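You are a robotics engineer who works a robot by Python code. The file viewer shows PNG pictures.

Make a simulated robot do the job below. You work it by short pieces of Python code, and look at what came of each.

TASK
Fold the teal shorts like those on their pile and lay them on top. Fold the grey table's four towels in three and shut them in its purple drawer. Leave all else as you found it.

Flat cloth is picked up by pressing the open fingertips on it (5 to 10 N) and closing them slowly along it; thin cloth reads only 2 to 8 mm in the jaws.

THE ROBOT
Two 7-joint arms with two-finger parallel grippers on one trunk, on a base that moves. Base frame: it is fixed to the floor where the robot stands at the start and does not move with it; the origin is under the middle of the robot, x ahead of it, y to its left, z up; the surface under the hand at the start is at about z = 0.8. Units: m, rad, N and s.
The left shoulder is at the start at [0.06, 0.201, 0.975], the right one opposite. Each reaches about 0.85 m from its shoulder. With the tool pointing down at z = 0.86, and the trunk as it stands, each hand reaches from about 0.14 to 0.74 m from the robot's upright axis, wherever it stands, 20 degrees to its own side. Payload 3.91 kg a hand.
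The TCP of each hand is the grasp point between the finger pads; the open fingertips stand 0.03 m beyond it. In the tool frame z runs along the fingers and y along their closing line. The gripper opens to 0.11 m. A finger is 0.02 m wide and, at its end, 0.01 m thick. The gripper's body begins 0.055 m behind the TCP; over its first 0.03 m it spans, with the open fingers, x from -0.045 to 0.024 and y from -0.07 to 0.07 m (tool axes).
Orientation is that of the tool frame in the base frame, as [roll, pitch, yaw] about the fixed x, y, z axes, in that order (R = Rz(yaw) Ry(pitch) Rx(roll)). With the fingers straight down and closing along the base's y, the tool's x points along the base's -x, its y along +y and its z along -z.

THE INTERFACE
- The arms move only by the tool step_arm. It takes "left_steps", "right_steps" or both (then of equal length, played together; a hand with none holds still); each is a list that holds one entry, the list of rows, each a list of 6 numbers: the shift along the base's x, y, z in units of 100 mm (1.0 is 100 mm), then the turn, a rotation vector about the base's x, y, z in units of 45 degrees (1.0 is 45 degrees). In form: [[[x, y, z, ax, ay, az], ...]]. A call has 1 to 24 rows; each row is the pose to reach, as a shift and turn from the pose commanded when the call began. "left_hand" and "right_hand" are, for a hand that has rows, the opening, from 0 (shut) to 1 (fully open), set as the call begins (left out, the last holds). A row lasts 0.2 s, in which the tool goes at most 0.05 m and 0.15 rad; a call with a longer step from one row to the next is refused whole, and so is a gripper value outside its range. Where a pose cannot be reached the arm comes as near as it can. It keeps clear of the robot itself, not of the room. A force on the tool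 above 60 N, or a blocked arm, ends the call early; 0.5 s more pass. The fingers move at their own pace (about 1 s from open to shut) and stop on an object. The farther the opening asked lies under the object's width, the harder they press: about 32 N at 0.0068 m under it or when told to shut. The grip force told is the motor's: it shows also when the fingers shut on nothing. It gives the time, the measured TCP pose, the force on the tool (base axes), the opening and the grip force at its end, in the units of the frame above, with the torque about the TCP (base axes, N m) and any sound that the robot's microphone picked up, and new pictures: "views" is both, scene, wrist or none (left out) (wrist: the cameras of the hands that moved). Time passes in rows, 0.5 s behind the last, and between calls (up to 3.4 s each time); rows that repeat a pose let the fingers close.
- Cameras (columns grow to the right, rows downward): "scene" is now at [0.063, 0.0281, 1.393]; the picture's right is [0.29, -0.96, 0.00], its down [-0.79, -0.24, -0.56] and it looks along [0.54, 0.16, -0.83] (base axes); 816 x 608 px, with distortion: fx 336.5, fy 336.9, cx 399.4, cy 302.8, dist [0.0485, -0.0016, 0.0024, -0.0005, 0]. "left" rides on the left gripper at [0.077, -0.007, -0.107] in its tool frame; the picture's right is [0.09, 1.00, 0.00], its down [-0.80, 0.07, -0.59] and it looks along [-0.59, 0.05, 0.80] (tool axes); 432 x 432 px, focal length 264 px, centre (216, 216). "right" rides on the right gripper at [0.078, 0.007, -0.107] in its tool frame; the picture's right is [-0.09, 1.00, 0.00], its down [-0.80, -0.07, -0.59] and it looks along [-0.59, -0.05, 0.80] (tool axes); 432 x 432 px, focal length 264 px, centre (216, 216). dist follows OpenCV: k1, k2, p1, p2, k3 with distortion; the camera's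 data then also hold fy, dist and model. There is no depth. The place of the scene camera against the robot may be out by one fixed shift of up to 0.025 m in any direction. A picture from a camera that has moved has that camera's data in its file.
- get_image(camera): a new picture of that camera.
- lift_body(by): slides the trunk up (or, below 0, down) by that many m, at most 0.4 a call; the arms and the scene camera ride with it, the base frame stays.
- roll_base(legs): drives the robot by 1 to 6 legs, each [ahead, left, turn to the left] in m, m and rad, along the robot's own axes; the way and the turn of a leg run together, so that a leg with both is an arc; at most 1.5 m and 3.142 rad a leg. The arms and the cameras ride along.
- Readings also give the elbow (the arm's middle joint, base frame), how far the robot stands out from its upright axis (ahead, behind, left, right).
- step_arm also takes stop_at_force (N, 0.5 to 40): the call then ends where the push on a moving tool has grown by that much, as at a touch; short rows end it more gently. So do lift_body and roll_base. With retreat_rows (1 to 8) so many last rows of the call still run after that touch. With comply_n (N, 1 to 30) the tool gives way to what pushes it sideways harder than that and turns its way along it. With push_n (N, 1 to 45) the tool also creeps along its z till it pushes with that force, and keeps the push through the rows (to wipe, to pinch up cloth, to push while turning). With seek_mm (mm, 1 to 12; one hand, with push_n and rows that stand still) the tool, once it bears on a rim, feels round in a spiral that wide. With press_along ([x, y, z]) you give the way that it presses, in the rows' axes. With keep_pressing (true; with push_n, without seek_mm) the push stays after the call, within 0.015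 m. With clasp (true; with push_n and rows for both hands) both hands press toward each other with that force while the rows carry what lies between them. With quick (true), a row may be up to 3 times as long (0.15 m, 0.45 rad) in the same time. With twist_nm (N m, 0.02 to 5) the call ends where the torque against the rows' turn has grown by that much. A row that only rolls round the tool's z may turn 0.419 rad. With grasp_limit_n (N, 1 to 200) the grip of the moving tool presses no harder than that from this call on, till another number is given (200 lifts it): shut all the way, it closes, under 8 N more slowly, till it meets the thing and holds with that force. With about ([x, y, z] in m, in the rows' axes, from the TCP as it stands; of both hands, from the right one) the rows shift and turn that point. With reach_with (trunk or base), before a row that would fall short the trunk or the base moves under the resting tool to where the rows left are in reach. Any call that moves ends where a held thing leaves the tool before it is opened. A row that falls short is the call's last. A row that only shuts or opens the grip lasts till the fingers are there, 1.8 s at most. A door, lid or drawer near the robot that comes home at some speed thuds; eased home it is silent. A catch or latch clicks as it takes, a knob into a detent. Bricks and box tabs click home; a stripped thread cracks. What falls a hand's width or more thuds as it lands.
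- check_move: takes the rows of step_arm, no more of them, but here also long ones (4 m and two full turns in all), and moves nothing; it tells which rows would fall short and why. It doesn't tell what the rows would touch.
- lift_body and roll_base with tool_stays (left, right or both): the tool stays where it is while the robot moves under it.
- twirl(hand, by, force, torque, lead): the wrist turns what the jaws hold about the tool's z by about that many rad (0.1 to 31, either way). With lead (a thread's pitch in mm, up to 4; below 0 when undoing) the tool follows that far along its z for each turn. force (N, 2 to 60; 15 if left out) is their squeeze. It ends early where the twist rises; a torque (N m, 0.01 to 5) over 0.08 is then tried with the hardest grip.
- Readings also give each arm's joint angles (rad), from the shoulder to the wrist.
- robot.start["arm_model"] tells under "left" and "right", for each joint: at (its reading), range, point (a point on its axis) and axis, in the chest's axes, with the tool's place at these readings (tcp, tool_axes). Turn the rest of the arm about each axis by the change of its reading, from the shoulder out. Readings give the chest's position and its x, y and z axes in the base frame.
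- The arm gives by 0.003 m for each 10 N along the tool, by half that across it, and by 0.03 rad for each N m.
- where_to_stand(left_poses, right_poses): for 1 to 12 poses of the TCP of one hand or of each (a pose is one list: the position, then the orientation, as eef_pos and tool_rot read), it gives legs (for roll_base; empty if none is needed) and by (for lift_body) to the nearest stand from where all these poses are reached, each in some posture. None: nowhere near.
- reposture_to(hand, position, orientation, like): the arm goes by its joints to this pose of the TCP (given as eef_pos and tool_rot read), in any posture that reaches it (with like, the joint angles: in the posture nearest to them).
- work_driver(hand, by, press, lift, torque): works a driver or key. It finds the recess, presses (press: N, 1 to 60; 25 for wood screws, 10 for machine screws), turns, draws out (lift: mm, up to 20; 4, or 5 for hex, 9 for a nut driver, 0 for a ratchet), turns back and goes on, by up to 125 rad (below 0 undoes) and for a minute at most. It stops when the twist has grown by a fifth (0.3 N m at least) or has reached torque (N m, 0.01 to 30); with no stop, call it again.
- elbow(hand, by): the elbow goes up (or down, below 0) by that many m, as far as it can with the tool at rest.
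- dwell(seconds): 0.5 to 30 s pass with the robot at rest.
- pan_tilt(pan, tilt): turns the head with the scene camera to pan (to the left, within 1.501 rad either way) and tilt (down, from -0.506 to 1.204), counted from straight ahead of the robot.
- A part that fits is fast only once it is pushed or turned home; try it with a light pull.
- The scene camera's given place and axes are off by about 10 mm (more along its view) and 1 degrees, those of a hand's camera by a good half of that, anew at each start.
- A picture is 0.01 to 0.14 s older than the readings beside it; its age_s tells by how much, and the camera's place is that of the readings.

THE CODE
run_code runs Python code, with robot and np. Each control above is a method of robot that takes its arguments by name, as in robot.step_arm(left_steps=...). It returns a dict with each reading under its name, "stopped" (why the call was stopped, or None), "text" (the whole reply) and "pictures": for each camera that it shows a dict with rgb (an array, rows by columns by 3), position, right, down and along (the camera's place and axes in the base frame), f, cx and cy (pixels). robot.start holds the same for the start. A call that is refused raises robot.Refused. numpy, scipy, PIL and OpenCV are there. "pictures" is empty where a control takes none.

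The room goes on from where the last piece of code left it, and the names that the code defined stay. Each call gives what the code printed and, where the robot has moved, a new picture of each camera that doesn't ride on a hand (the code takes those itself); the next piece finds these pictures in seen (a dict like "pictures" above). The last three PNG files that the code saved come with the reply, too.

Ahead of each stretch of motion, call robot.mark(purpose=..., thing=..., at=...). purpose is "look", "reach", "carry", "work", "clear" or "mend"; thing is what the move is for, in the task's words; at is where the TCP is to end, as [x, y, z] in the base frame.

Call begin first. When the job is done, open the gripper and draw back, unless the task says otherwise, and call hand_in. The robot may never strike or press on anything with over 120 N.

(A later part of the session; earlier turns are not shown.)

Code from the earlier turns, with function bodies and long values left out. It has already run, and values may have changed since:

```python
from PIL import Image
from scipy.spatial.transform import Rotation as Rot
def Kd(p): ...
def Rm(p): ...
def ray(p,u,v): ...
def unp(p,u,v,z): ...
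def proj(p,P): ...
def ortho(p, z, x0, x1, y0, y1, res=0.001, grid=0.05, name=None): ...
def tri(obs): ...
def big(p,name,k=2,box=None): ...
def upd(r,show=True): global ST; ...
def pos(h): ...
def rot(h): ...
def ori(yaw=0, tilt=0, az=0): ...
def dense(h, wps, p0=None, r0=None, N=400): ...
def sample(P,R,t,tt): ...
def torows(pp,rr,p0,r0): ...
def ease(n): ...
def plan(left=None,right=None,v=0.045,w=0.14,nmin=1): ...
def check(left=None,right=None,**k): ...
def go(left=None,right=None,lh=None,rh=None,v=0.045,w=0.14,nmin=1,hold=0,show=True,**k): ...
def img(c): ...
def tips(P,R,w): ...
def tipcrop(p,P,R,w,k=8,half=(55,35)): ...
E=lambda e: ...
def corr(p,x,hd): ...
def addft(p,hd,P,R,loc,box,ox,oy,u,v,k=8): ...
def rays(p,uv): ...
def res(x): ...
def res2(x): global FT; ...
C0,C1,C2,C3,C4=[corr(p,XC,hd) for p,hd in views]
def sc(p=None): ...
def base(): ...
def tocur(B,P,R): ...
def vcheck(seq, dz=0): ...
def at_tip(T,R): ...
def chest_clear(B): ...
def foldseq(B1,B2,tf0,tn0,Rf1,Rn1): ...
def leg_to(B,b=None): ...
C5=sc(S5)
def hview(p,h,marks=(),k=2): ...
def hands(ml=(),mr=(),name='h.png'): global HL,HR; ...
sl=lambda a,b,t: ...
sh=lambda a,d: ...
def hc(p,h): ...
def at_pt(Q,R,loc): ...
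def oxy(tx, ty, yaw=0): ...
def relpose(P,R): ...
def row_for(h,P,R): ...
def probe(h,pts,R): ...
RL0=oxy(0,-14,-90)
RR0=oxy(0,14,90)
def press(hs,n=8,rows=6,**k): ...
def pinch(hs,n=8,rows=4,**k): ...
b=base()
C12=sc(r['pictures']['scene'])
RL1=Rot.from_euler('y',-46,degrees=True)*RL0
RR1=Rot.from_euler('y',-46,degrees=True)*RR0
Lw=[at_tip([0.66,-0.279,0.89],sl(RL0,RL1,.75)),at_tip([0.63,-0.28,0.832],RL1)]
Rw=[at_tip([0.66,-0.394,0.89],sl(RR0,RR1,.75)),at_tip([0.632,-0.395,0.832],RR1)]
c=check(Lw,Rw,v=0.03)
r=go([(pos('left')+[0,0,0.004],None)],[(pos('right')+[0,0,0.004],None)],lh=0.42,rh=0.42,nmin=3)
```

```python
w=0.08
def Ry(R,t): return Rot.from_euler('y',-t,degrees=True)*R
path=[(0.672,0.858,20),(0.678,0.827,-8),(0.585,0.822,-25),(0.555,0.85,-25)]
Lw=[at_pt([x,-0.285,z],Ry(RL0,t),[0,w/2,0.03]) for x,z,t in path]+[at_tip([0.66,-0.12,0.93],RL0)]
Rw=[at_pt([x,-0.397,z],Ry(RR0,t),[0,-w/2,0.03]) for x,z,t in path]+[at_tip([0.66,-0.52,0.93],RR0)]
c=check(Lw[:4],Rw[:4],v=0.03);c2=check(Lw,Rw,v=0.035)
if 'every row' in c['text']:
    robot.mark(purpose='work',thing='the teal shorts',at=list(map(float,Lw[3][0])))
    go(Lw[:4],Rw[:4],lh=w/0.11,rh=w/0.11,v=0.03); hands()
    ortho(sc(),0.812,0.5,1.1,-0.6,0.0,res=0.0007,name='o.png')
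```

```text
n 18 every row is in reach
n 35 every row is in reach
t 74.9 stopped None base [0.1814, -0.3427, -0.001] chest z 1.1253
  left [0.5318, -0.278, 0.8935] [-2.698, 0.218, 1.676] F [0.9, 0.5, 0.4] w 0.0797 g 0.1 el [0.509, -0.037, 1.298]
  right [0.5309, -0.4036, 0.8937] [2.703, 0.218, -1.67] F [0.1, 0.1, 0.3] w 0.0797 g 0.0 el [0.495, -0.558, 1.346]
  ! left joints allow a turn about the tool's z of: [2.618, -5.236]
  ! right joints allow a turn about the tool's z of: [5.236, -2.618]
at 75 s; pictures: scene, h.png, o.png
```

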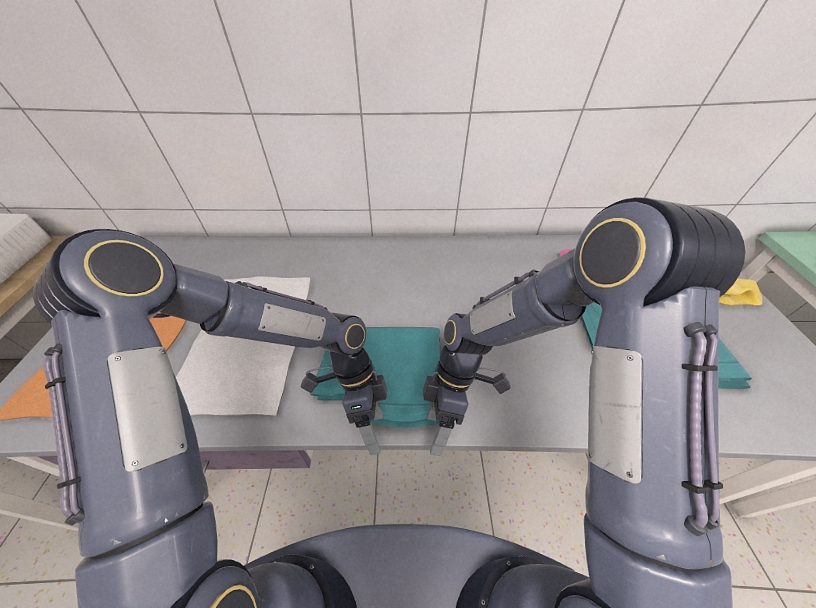

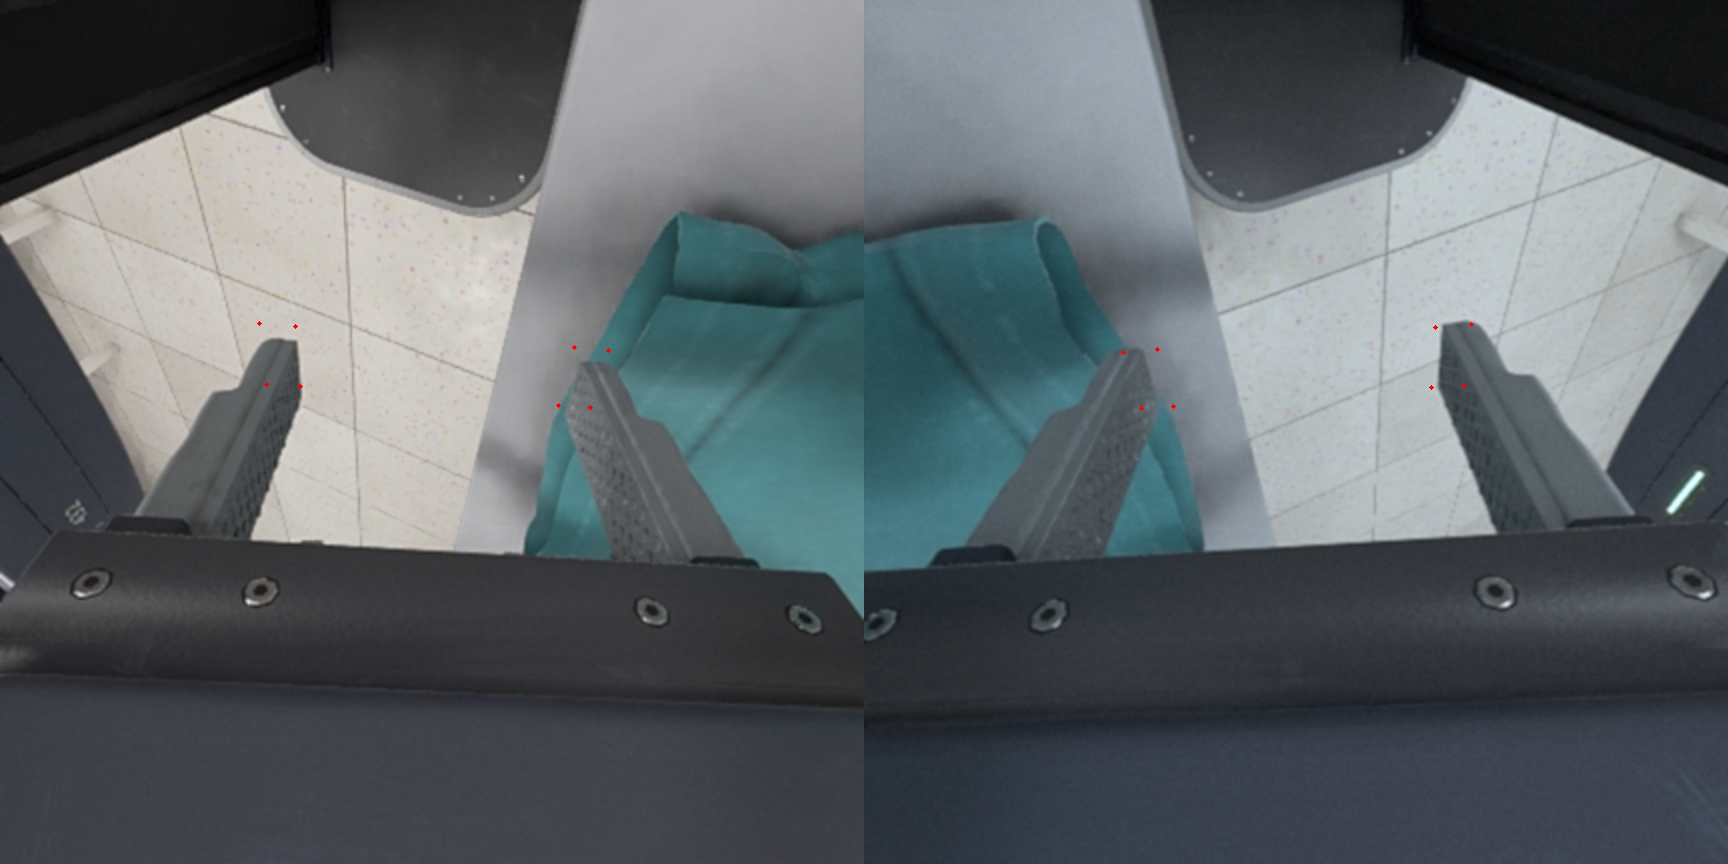

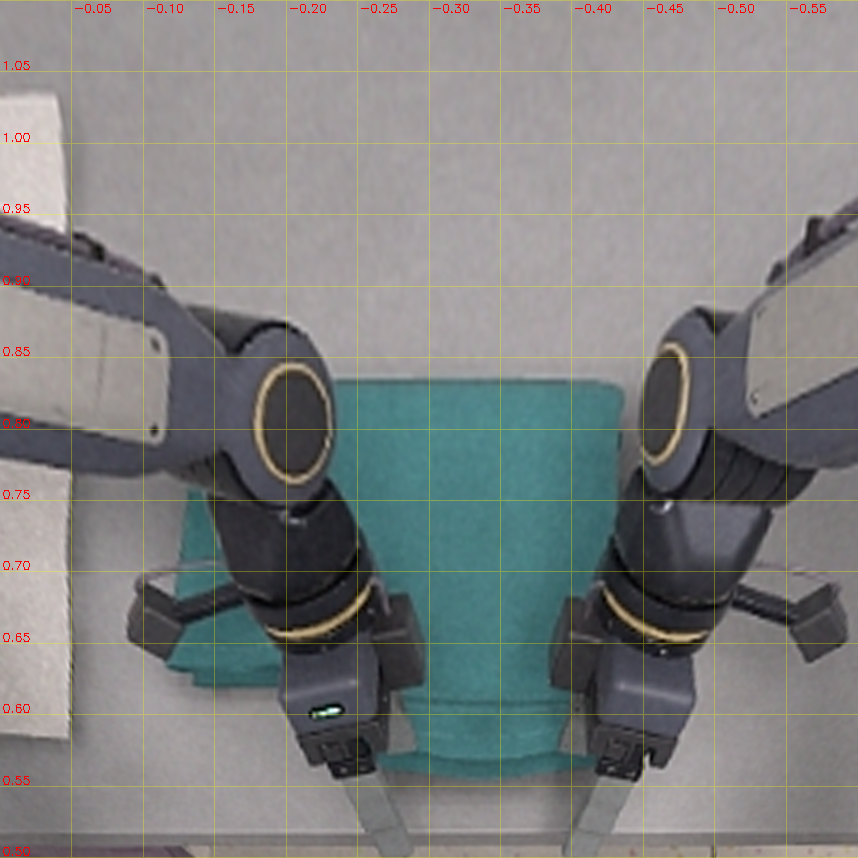

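```python
print('leg foot',unp(C4,580,521,0),unp(C5,517,411,0),unp(C0,316,366,0))
w=0.088
RL0=oxy(0,-7,-90);RR0=oxy(0,7,90)
yl,yr=-0.222,-0.372
Lw=[at_tip([0.62,-0.25,0.90],Ry(oxy(0,-11,-90),-12)),at_tip([0.762,yl,0.868],RL0)]
Rw=[at_tip([0.62,-0.39,0.90],Ry(oxy(0,11,90),-12)),at_tip([0.762,yr,0.868],RR0)]
c=check(Lw,Rw)
if 'every row' in c['text']:
    robot.mark(purpose='reach',thing='the folded teal shorts',at=[0.762,yl,0.84])
    go(Lw,Rw,lh=w/0.11,rh=w/0.11)
    hands([[0.762+d,yl,0.814] for d in(-.049,.049)],[[0.762+d,yr,0.814] for d in(-.049,.049)])
    a=ortho(hc(HL,'left'),0.816,0.55,0.95,-0.5,-0.08,res=0.0007,grid=0.05)
    b=ortho(hc(HR,'right'),0.816,0.55,0.95,-0.5,-0.08,res=0.0007,grid=0.05)
    c=ortho(sc(),0.816,0.55,0.95,-0.5,-0.08,res=0.0007,grid=0.05)
    Image.fromarray(np.hstack([a,b,c])).save('o.png')
```

```text
leg foot [ 0.56353568 -1.33359355  0.        ] [ 0.56295435 -1.32560435  0.        ] [0.56111025 0.58767731 0.        ]
n 7 every row is in reach
t 76.8 stopped None base [0.1814, -0.3427, -0.001] chest z 1.1248
  left [0.7612, -0.2178, 0.8972] [-3.135, 0.122, 1.567] F [0.6, 0.9, 0.1] w 0.0877 g 0.0 el [0.532, -0.057, 1.268]
  right [0.7625, -0.3757, 0.8973] [3.136, 0.122, -1.569] F [-0.3, -0.1, 0.1] w 0.0877 g 0.1 el [0.53, -0.498, 1.29]
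  ! left joints allow a turn about the tool's z of: [2.094, -4.887]
  ! right joints allow a turn about the tool's z of: [4.887, -2.094]
at 77 s; pictures: scene, h.png, o.png
```

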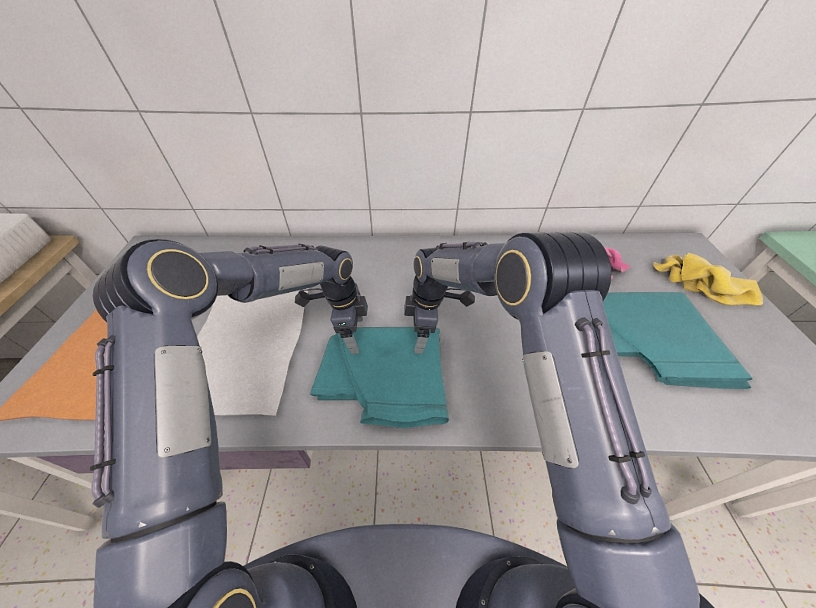

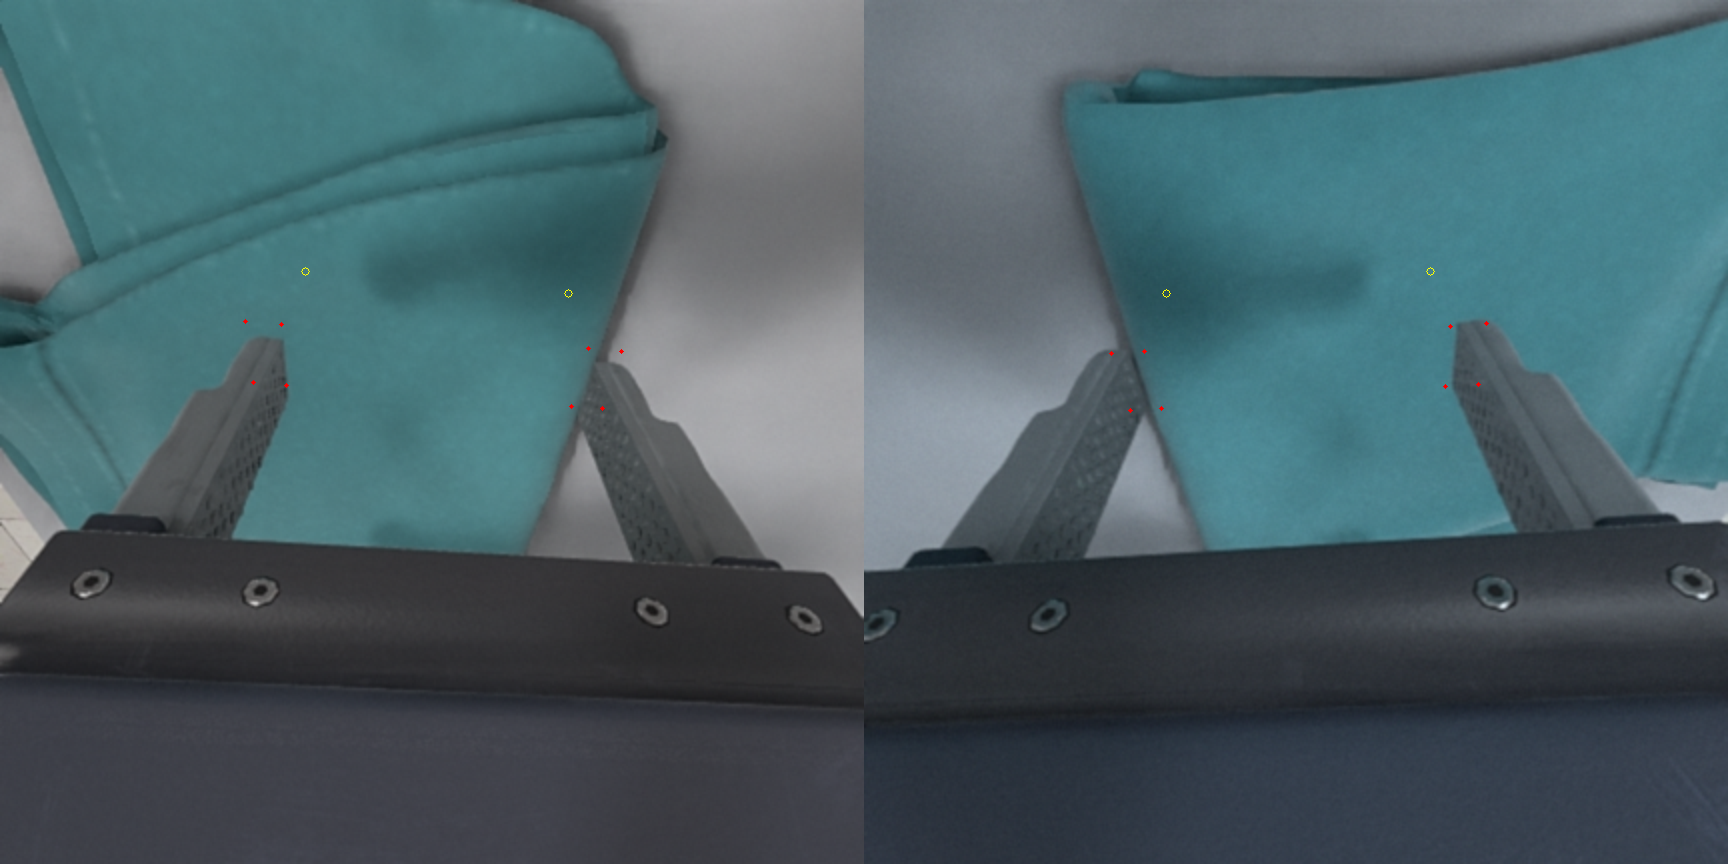

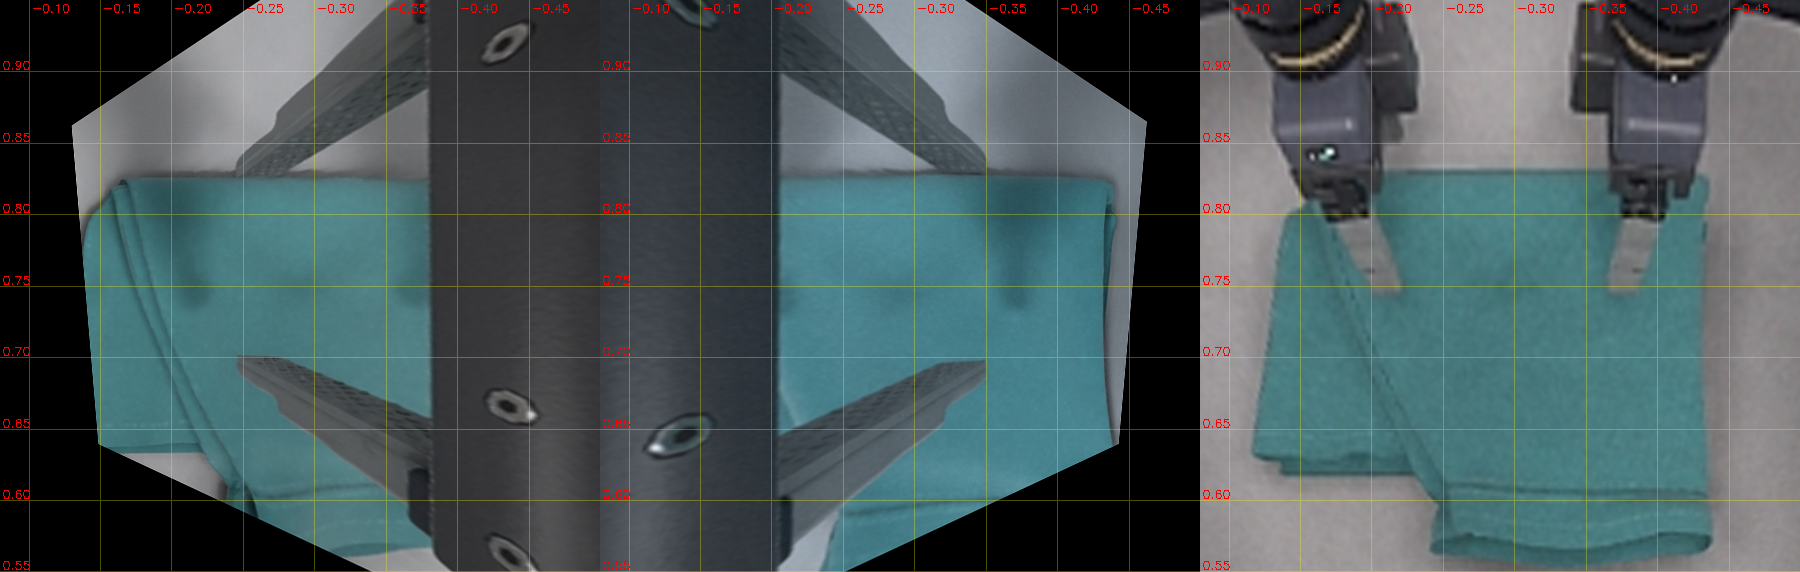

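```python
yl=-0.227
go([at_tip([0.757,yl,0.818],RL0)],[at_tip([0.758,yr,0.818],RR0)],nmin=3,show=False)
r=press(['left','right'],9,6)
if min(r['left_contact_force'][2],r['right_contact_force'][2])>4:
    r=pinch(['left','right'],9)
hands()
C13=sc();ortho(C13,0.814,0.55,0.95,-0.5,-0.08,res=0.0005,grid=0.05,name='o.png');
```

```text
t 80.2 stopped None base [0.1814, -0.3427, -0.001] chest z 1.1249
  left [0.7579, -0.2247, 0.8402] [3.135, 0.124, 1.574] F [0.1, 0.1, 6.6] w 0.0877 g 0.1 el [0.548, -0.062, 1.234]
  right [0.7582, -0.3757, 0.8402] [-3.135, 0.124, -1.567] F [-1.5, 1.1, 7.3] w 0.0877 g 0.0 el [0.546, -0.493, 1.257]
  ! left joints allow a turn about the tool's z of: [2.094, -4.887]
  ! right joints allow a turn about the tool's z of: [4.887, -2.094]
t 83.4 stopped None base [0.1814, -0.3427, -0.001] chest z 1.1247
  left [0.7577, -0.2256, 0.8411] [3.138, 0.122, 1.571] F [0.1, -0.9, 8.8] w 0.0157 g 29.5 el [0.548, -0.063, 1.234]
  right [0.7588, -0.3755, 0.8408] [-3.133, 0.129, -1.569] F [1.0, 1.1, 8.4] w 0.0166 g 28.2 el [0.546, -0.494, 1.258]
  ! left joints allow a turn about the tool's z of: [2.094, -4.887]
  ! right joints allow a turn about the tool's z of: [4.887, -2.094]
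at 83 s; pictures: scene, h.png, o.png
```

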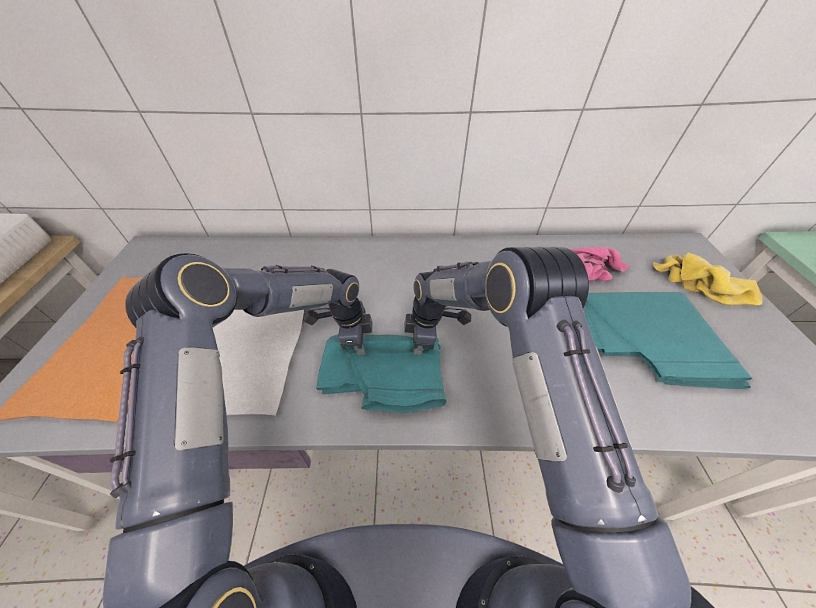

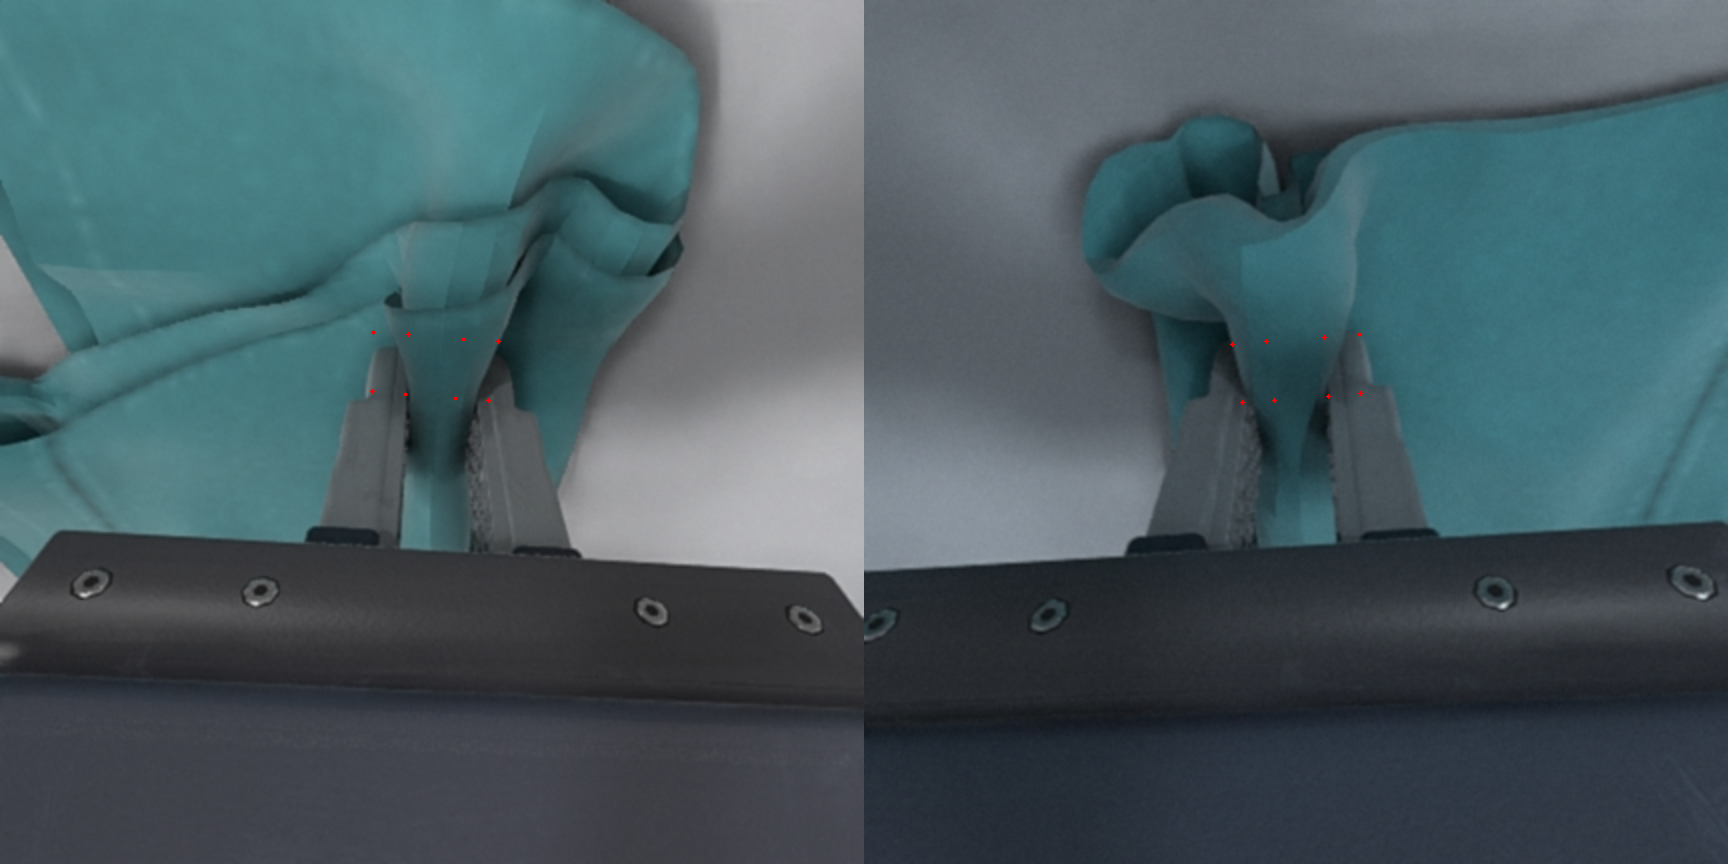

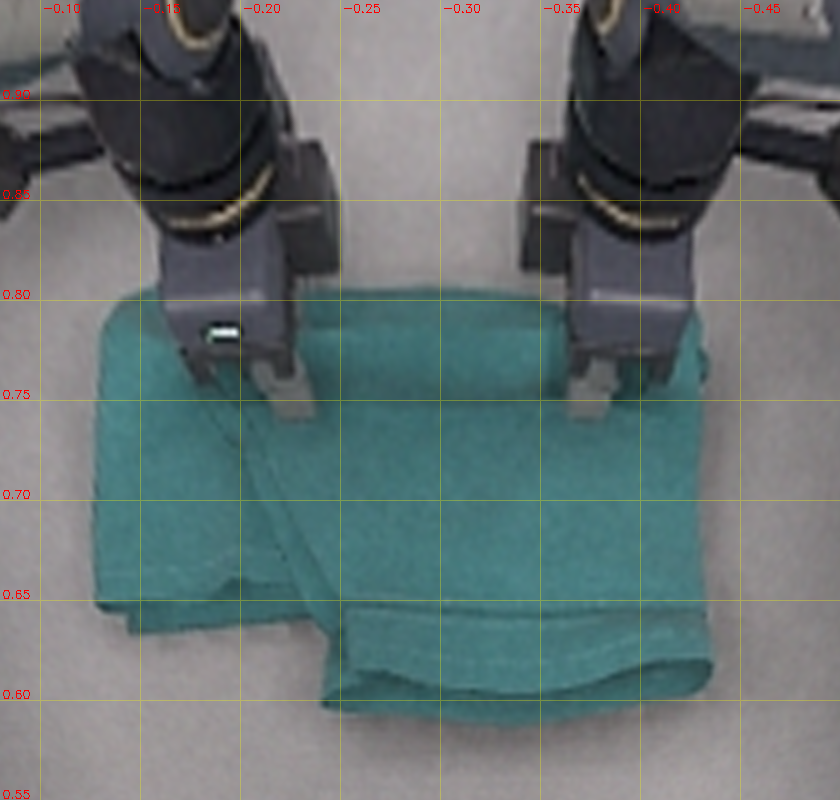

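```python
robot.mark(purpose='carry',thing='the folded teal shorts',at=[0.85,-0.928,0.87])
Lw=[at_tip([0.745,yl,0.90],RL0)];Rw=[at_tip([0.745,yr,0.90],RR0)]
go(Lw,Rw,v=0.025); hands()
```

```text
t 84.7 stopped None base [0.1814, -0.3427, -0.001] chest z 1.1246
  left [0.7441, -0.2236, 0.925] [3.14, 0.126, 1.571] F [0.4, -2.9, -0.8] w 0.0147 g 25.5 el [0.518, -0.052, 1.292]
  right [0.7437, -0.3754, 0.9261] [3.135, 0.122, -1.571] F [0.1, 3.1, -1.1] w 0.0157 g 24.7 el [0.514, -0.505, 1.317]
  ! left joints allow a turn about the tool's z of: [2.094, -5.061]
  ! right joints allow a turn about the tool's z of: [4.887, -2.269]
at 85 s; pictures: scene, h.png
```

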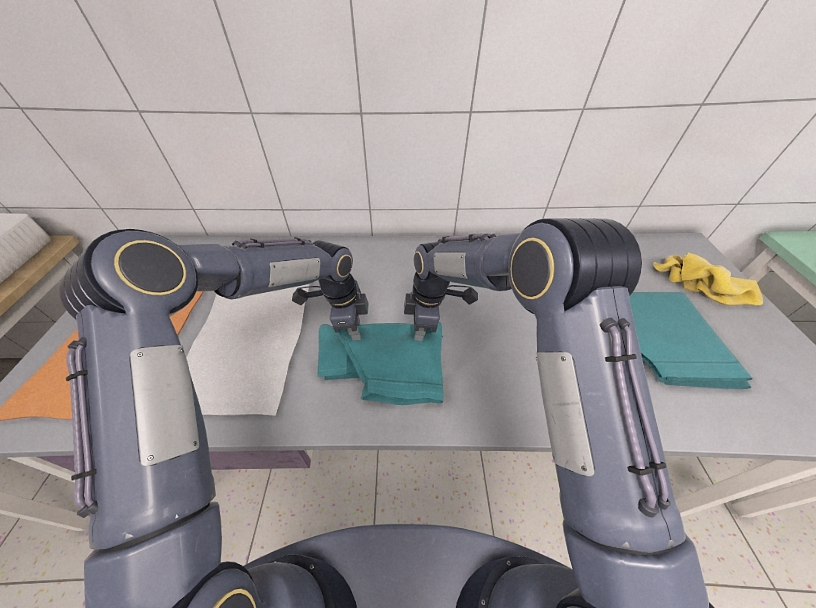

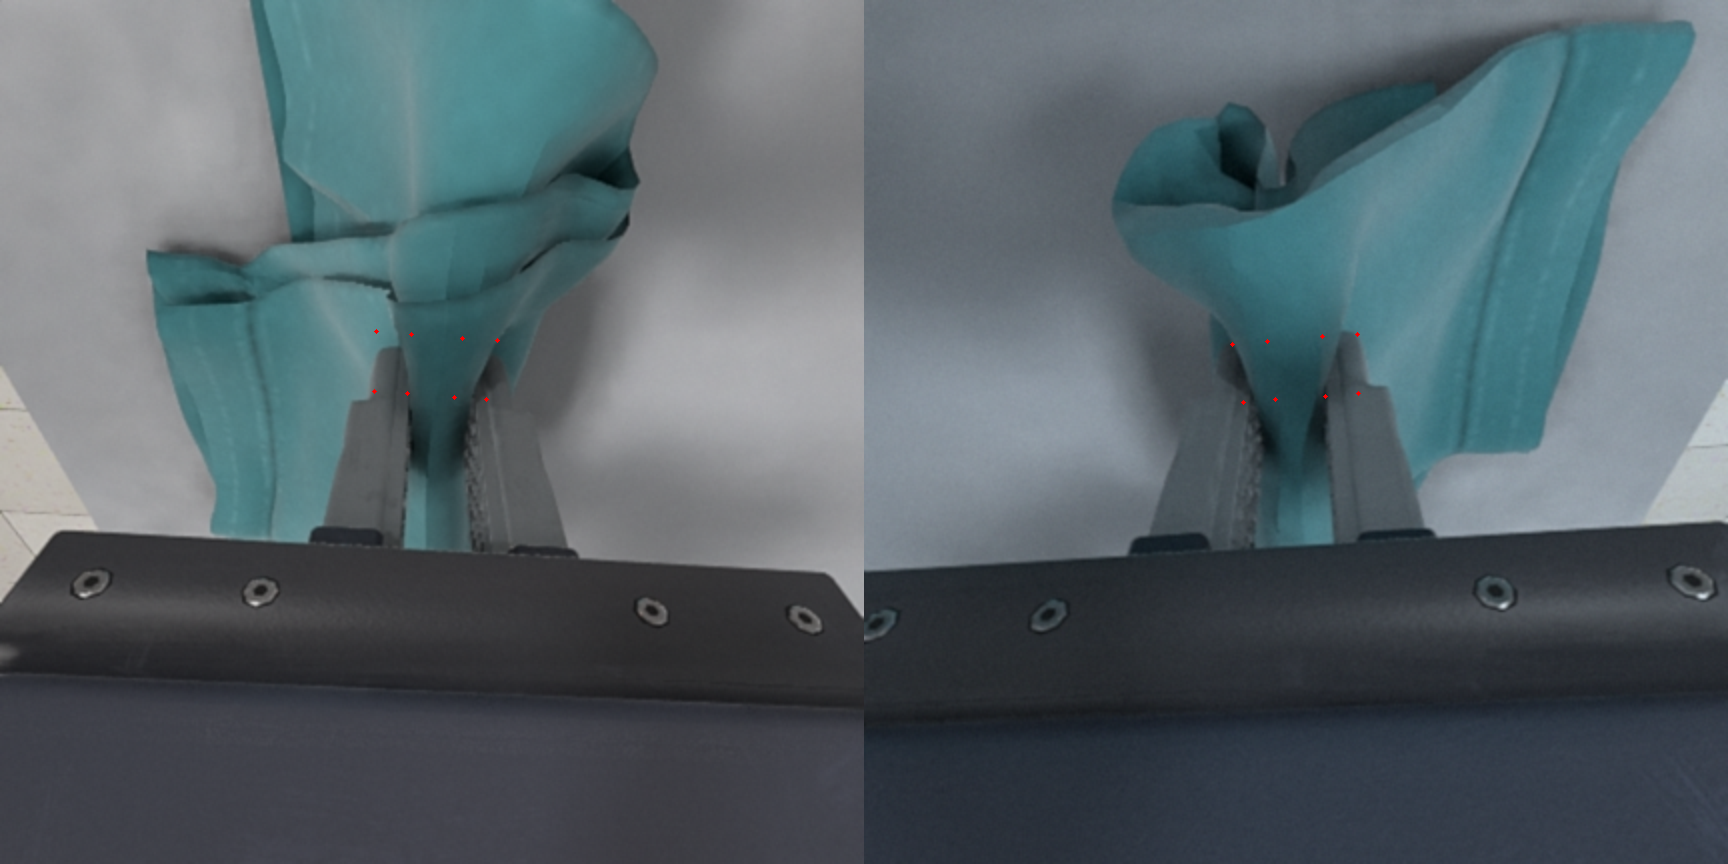

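```python
RL2=Ry(RL0,-22);RR2=Ry(RR0,-22)
dy=-0.06
Lw=[at_tip([0.70,yl+dy-0.002,1.015],RL2)];Rw=[at_tip([0.70,yr+dy+0.001,1.015],RR2)]
c=check(Lw,Rw,v=0.03)
if 'every row' in c['text']:
    go(Lw,Rw,v=0.03); hands()
    big(sc(),'a.png',5,(300,220,560,440))
```

```text
n 6 every row is in reach
t 86.7 stopped None base [0.1814, -0.3427, -0.001] chest z 1.1246
  left [0.7121, -0.2846, 1.0428] [-2.756, 0.11, 1.62] F [0.7, -0.3, -0.6] w 0.0141 g 25.4 el [0.524, -0.1011, 1.299]
  right [0.7114, -0.4353, 1.0418] [2.756, 0.113, -1.62] F [-0.3, 1.1, -1.3] w 0.0154 g 23.9 el [0.502, -0.545, 1.337]
  ! left joints allow a turn about the tool's z of: [2.269, -4.538]
  ! right joints allow a turn about the tool's z of: [4.887, -1.92]
at 88 s; pictures: scene, h.png, a.png
```

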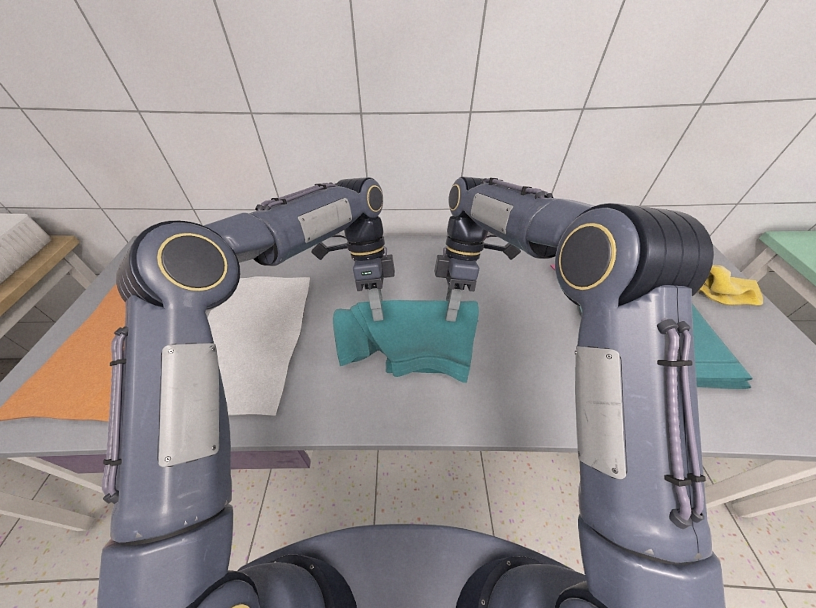

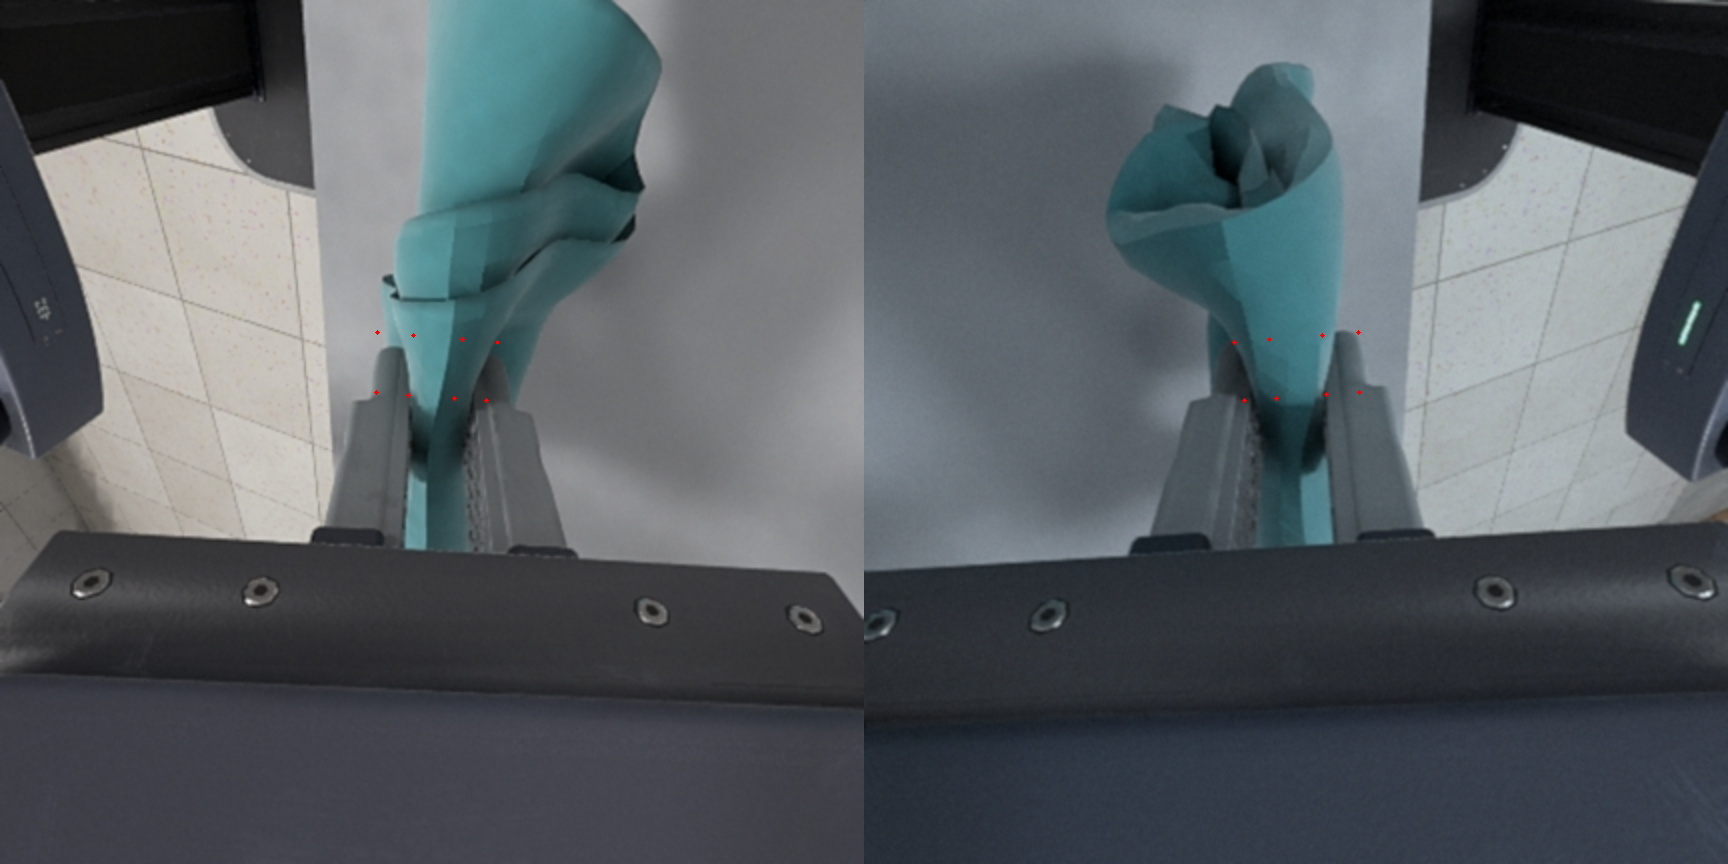

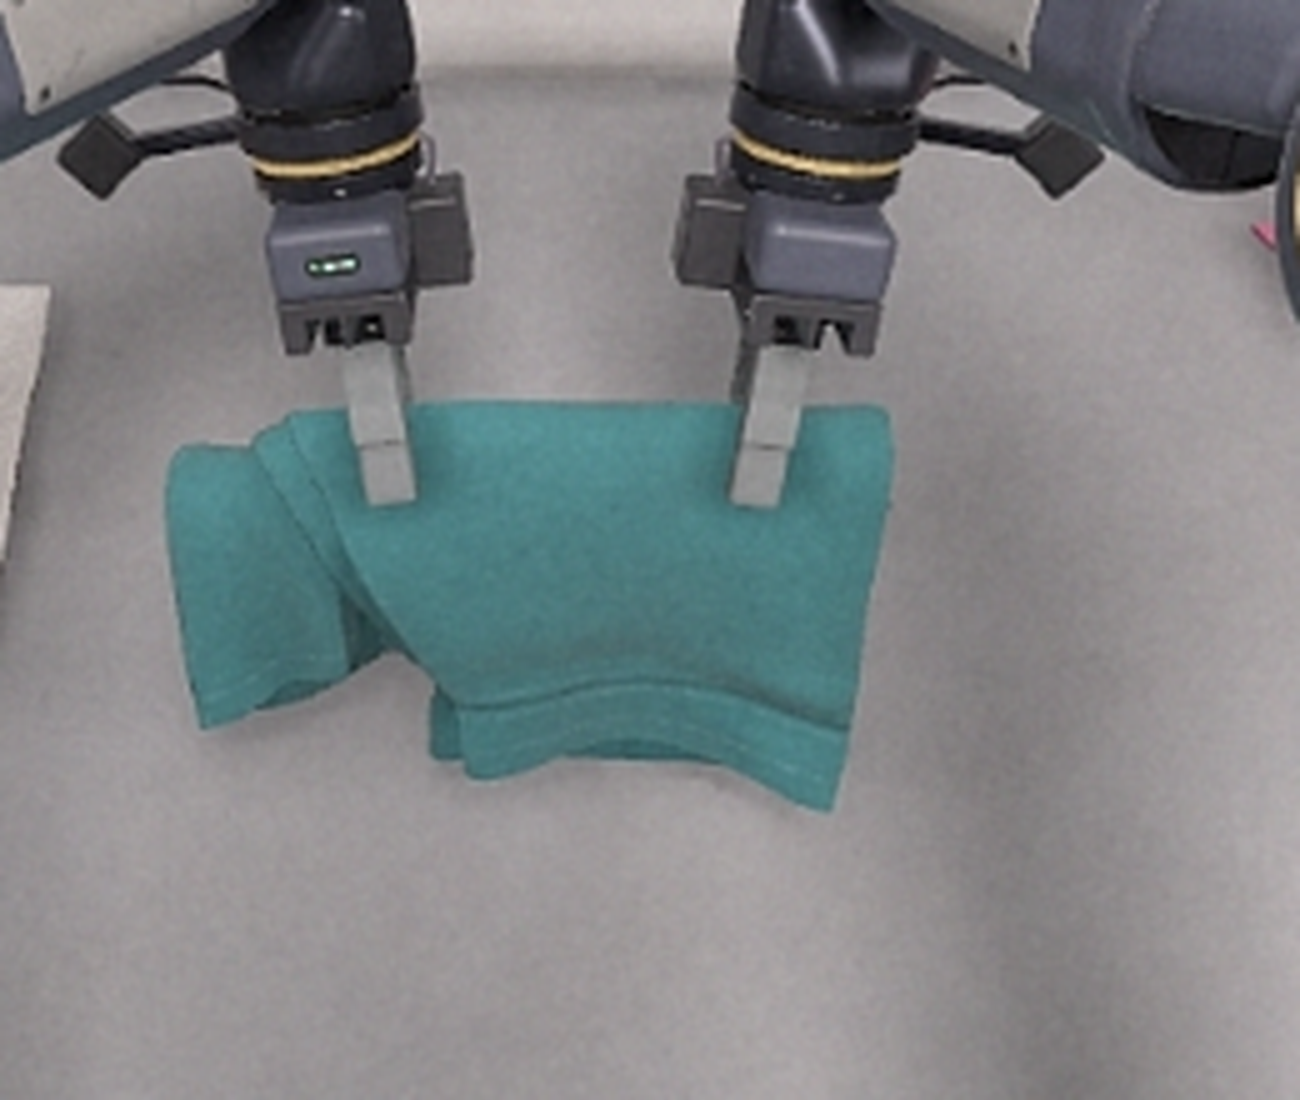

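```python
C14=sc()
print(tri([(C14,300+833/5,220+810/5),(hc(HR,'right'),(1307-864)/2,68/2)]))
print(tri([(C14,300+470/5,220+778/5),(hc(HL,'left'),386/2,278/2)]))
r=upd(robot.roll_base(legs=[leg_to((0.215,-0.983,0))]))
C15=sc(r['pictures']['scene']); hands()
ortho(C15,0.828,0.55,1.05,-1.25,-0.75,res=0.0006,name='o.png');
```

```text
(array([ 0.63045049, -0.47914115,  0.87550339]), [array([0.4, 0.1]), array([-0.2,  1.1])])
(array([ 0.63013539, -0.31970214,  0.90513885]), [array([ 0.8, -0.5]), array([-0.6, -1.9])])
t 92.1 stopped None base [0.2124, -0.9874, 0.003] chest z 1.1247
  left [0.7473, -0.9309, 1.0434] [-2.756, 0.112, 1.616] F [0.4, -0.9, -1.1] w 0.0141 g 24.7 el [0.56, -0.747, 1.299]
  right [0.7464, -1.0818, 1.0425] [2.758, 0.113, -1.621] F [0.0, 1.4, -0.9] w 0.0154 g 23.8 el [0.536, -1.191, 1.337]
at 93 s; pictures: scene, h.png, o.png
```

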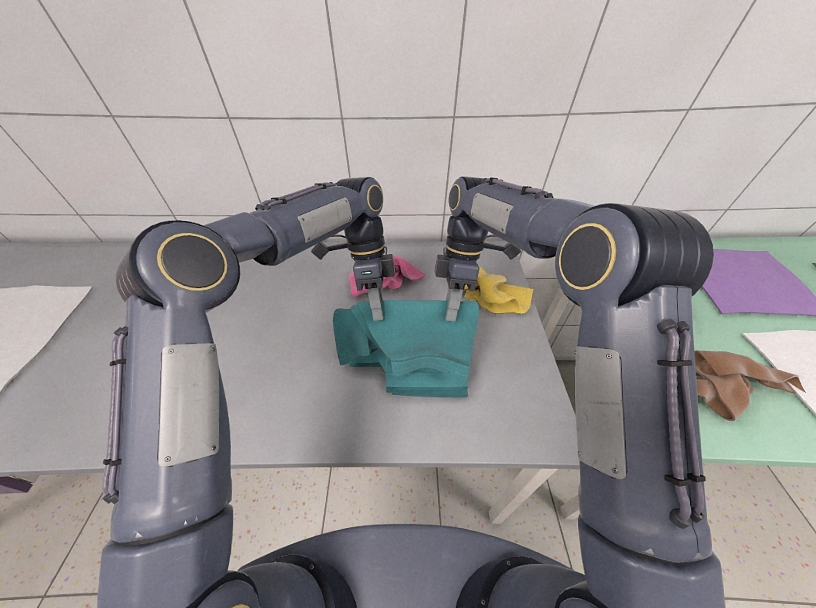

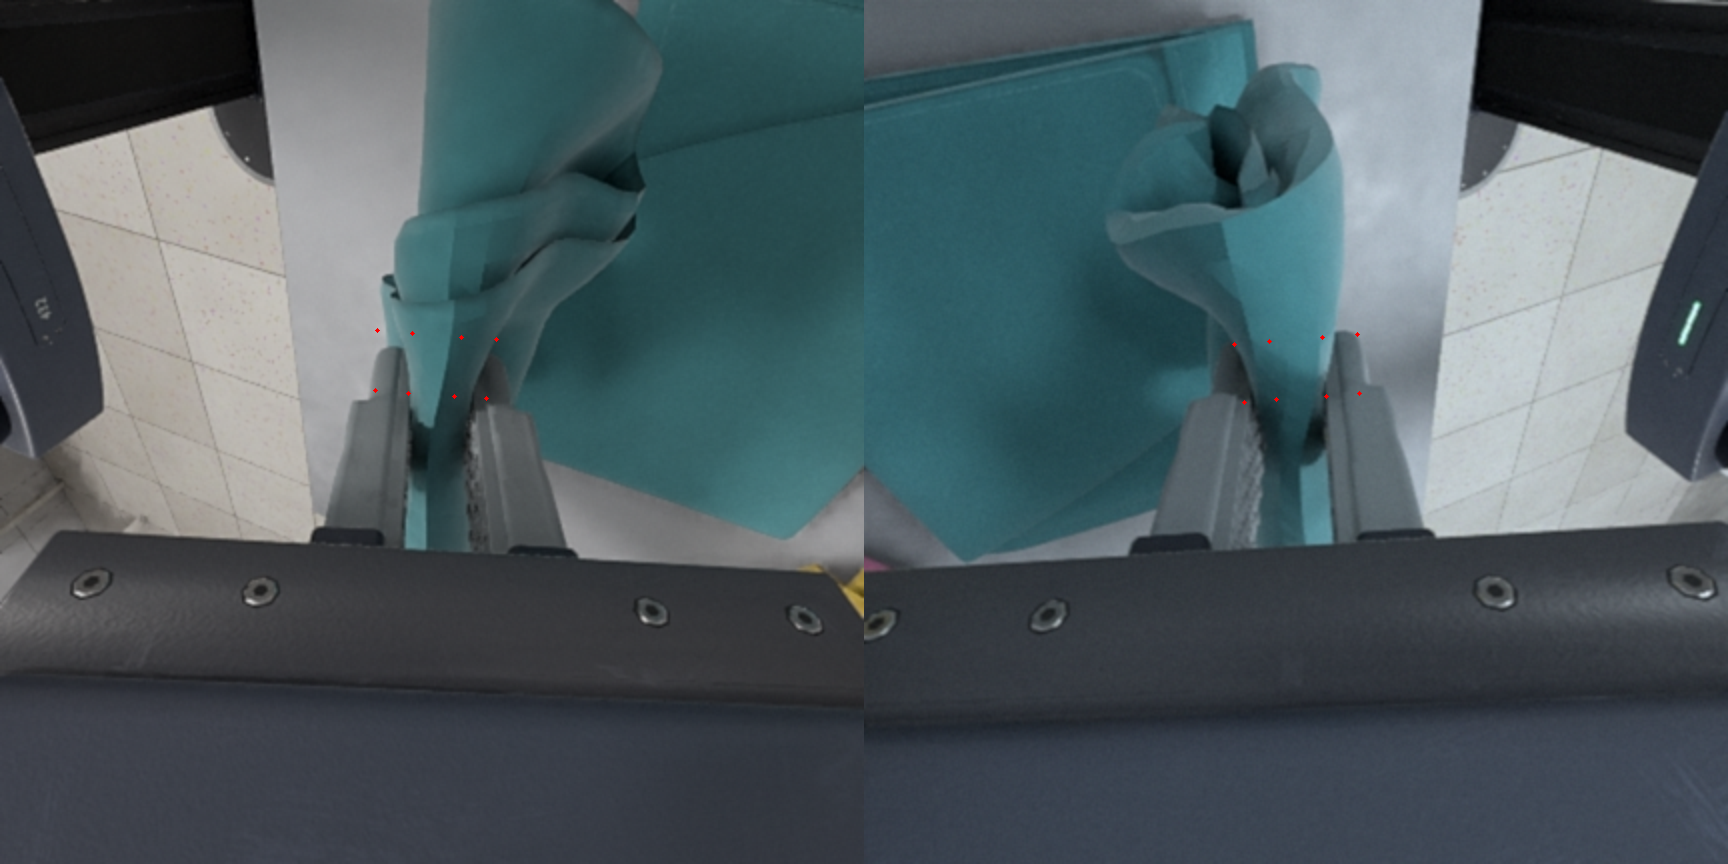

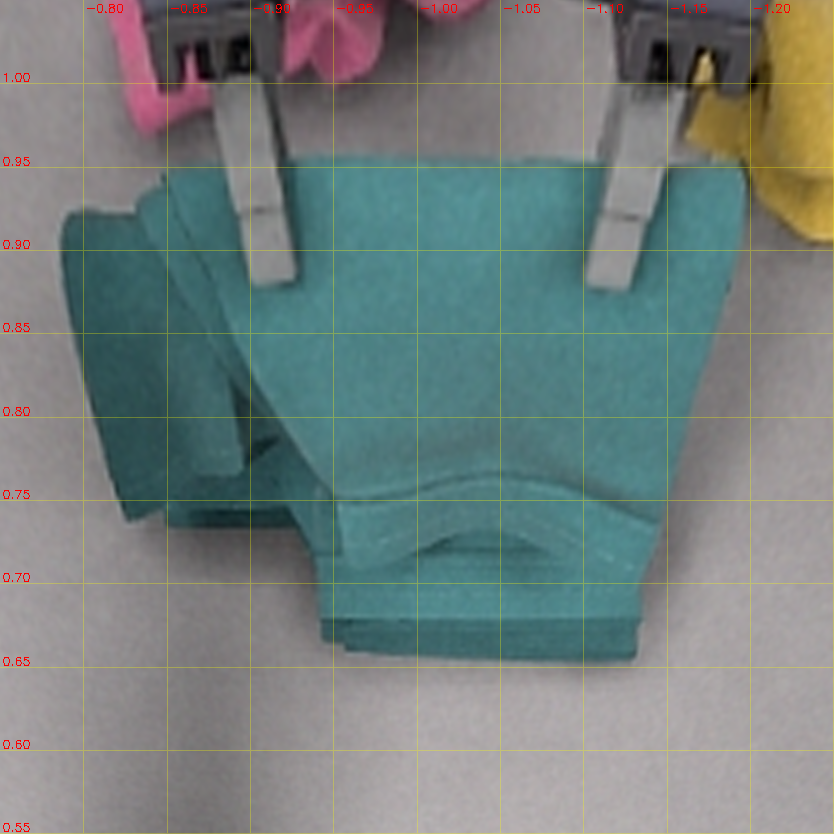

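```python
B=(0.285,-0.965,0.0)
YL,YR=-0.9275,-1.0705
path=[(0.765,1.0,-38),(0.772,0.945,-45),(0.80,0.908,-42),(0.832,0.872,-28),(0.85,0.843,-12)]
Lw=[at_tip([x,YL,z],Ry(RL0,t)) for x,z,t in path];Rw=[at_tip([x,YR,z],Ry(RR0,t)) for x,z,t in path]
c=vcheck([(B,a,b) for a,b in zip(Lw,Rw)])
if 'every row' in c['text']:
    r=upd(robot.roll_base(legs=[leg_to(B)]))
    c=check(Lw[:3],Rw[:3],v=0.025)
    if 'every row' in c['text']:
        go(Lw[:3],Rw[:3],v=0.025); hands(); big(sc(),'a.png',5,(300,260,560,460))
```

```text
every row is in reach
t 95.3 stopped None base [0.283, -0.961, -0.002] chest z 1.1246
  left [0.82, -0.9105, 1.0428] [-2.754, 0.112, 1.613] F [0.9, -0.5, -0.9] w 0.0141 g 24.7 el [0.633, -0.725, 1.299]
  right [0.8189, -1.0612, 1.0417] [2.756, 0.113, -1.627] F [0.2, 1.2, -1.3] w 0.0154 g 24.2 el [0.608, -1.169, 1.336]
n 11 every row is in reach
t 98.6 stopped None base [0.2829, -0.961, -0.002] chest z 1.1247
  left [0.8195, -0.9238, 0.9303] [-2.409, 0.092, 1.649] F [0.7, -1.1, 0.1] w 0.0131 g 21.1 el [0.679, -0.776, 1.174]
  right [0.8197, -1.0739, 0.9302] [2.4, 0.091, -1.653] F [-0.1, 1.2, -0.5] w 0.015 g 23.3 el [0.672, -1.156, 1.205]
  ! left joints allow a turn about the tool's z of: [2.094, -4.363]
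  ! right joints allow a turn about the tool's z of: [4.538, -1.745]
at 99 s; pictures: scene, h.png, a.png
```

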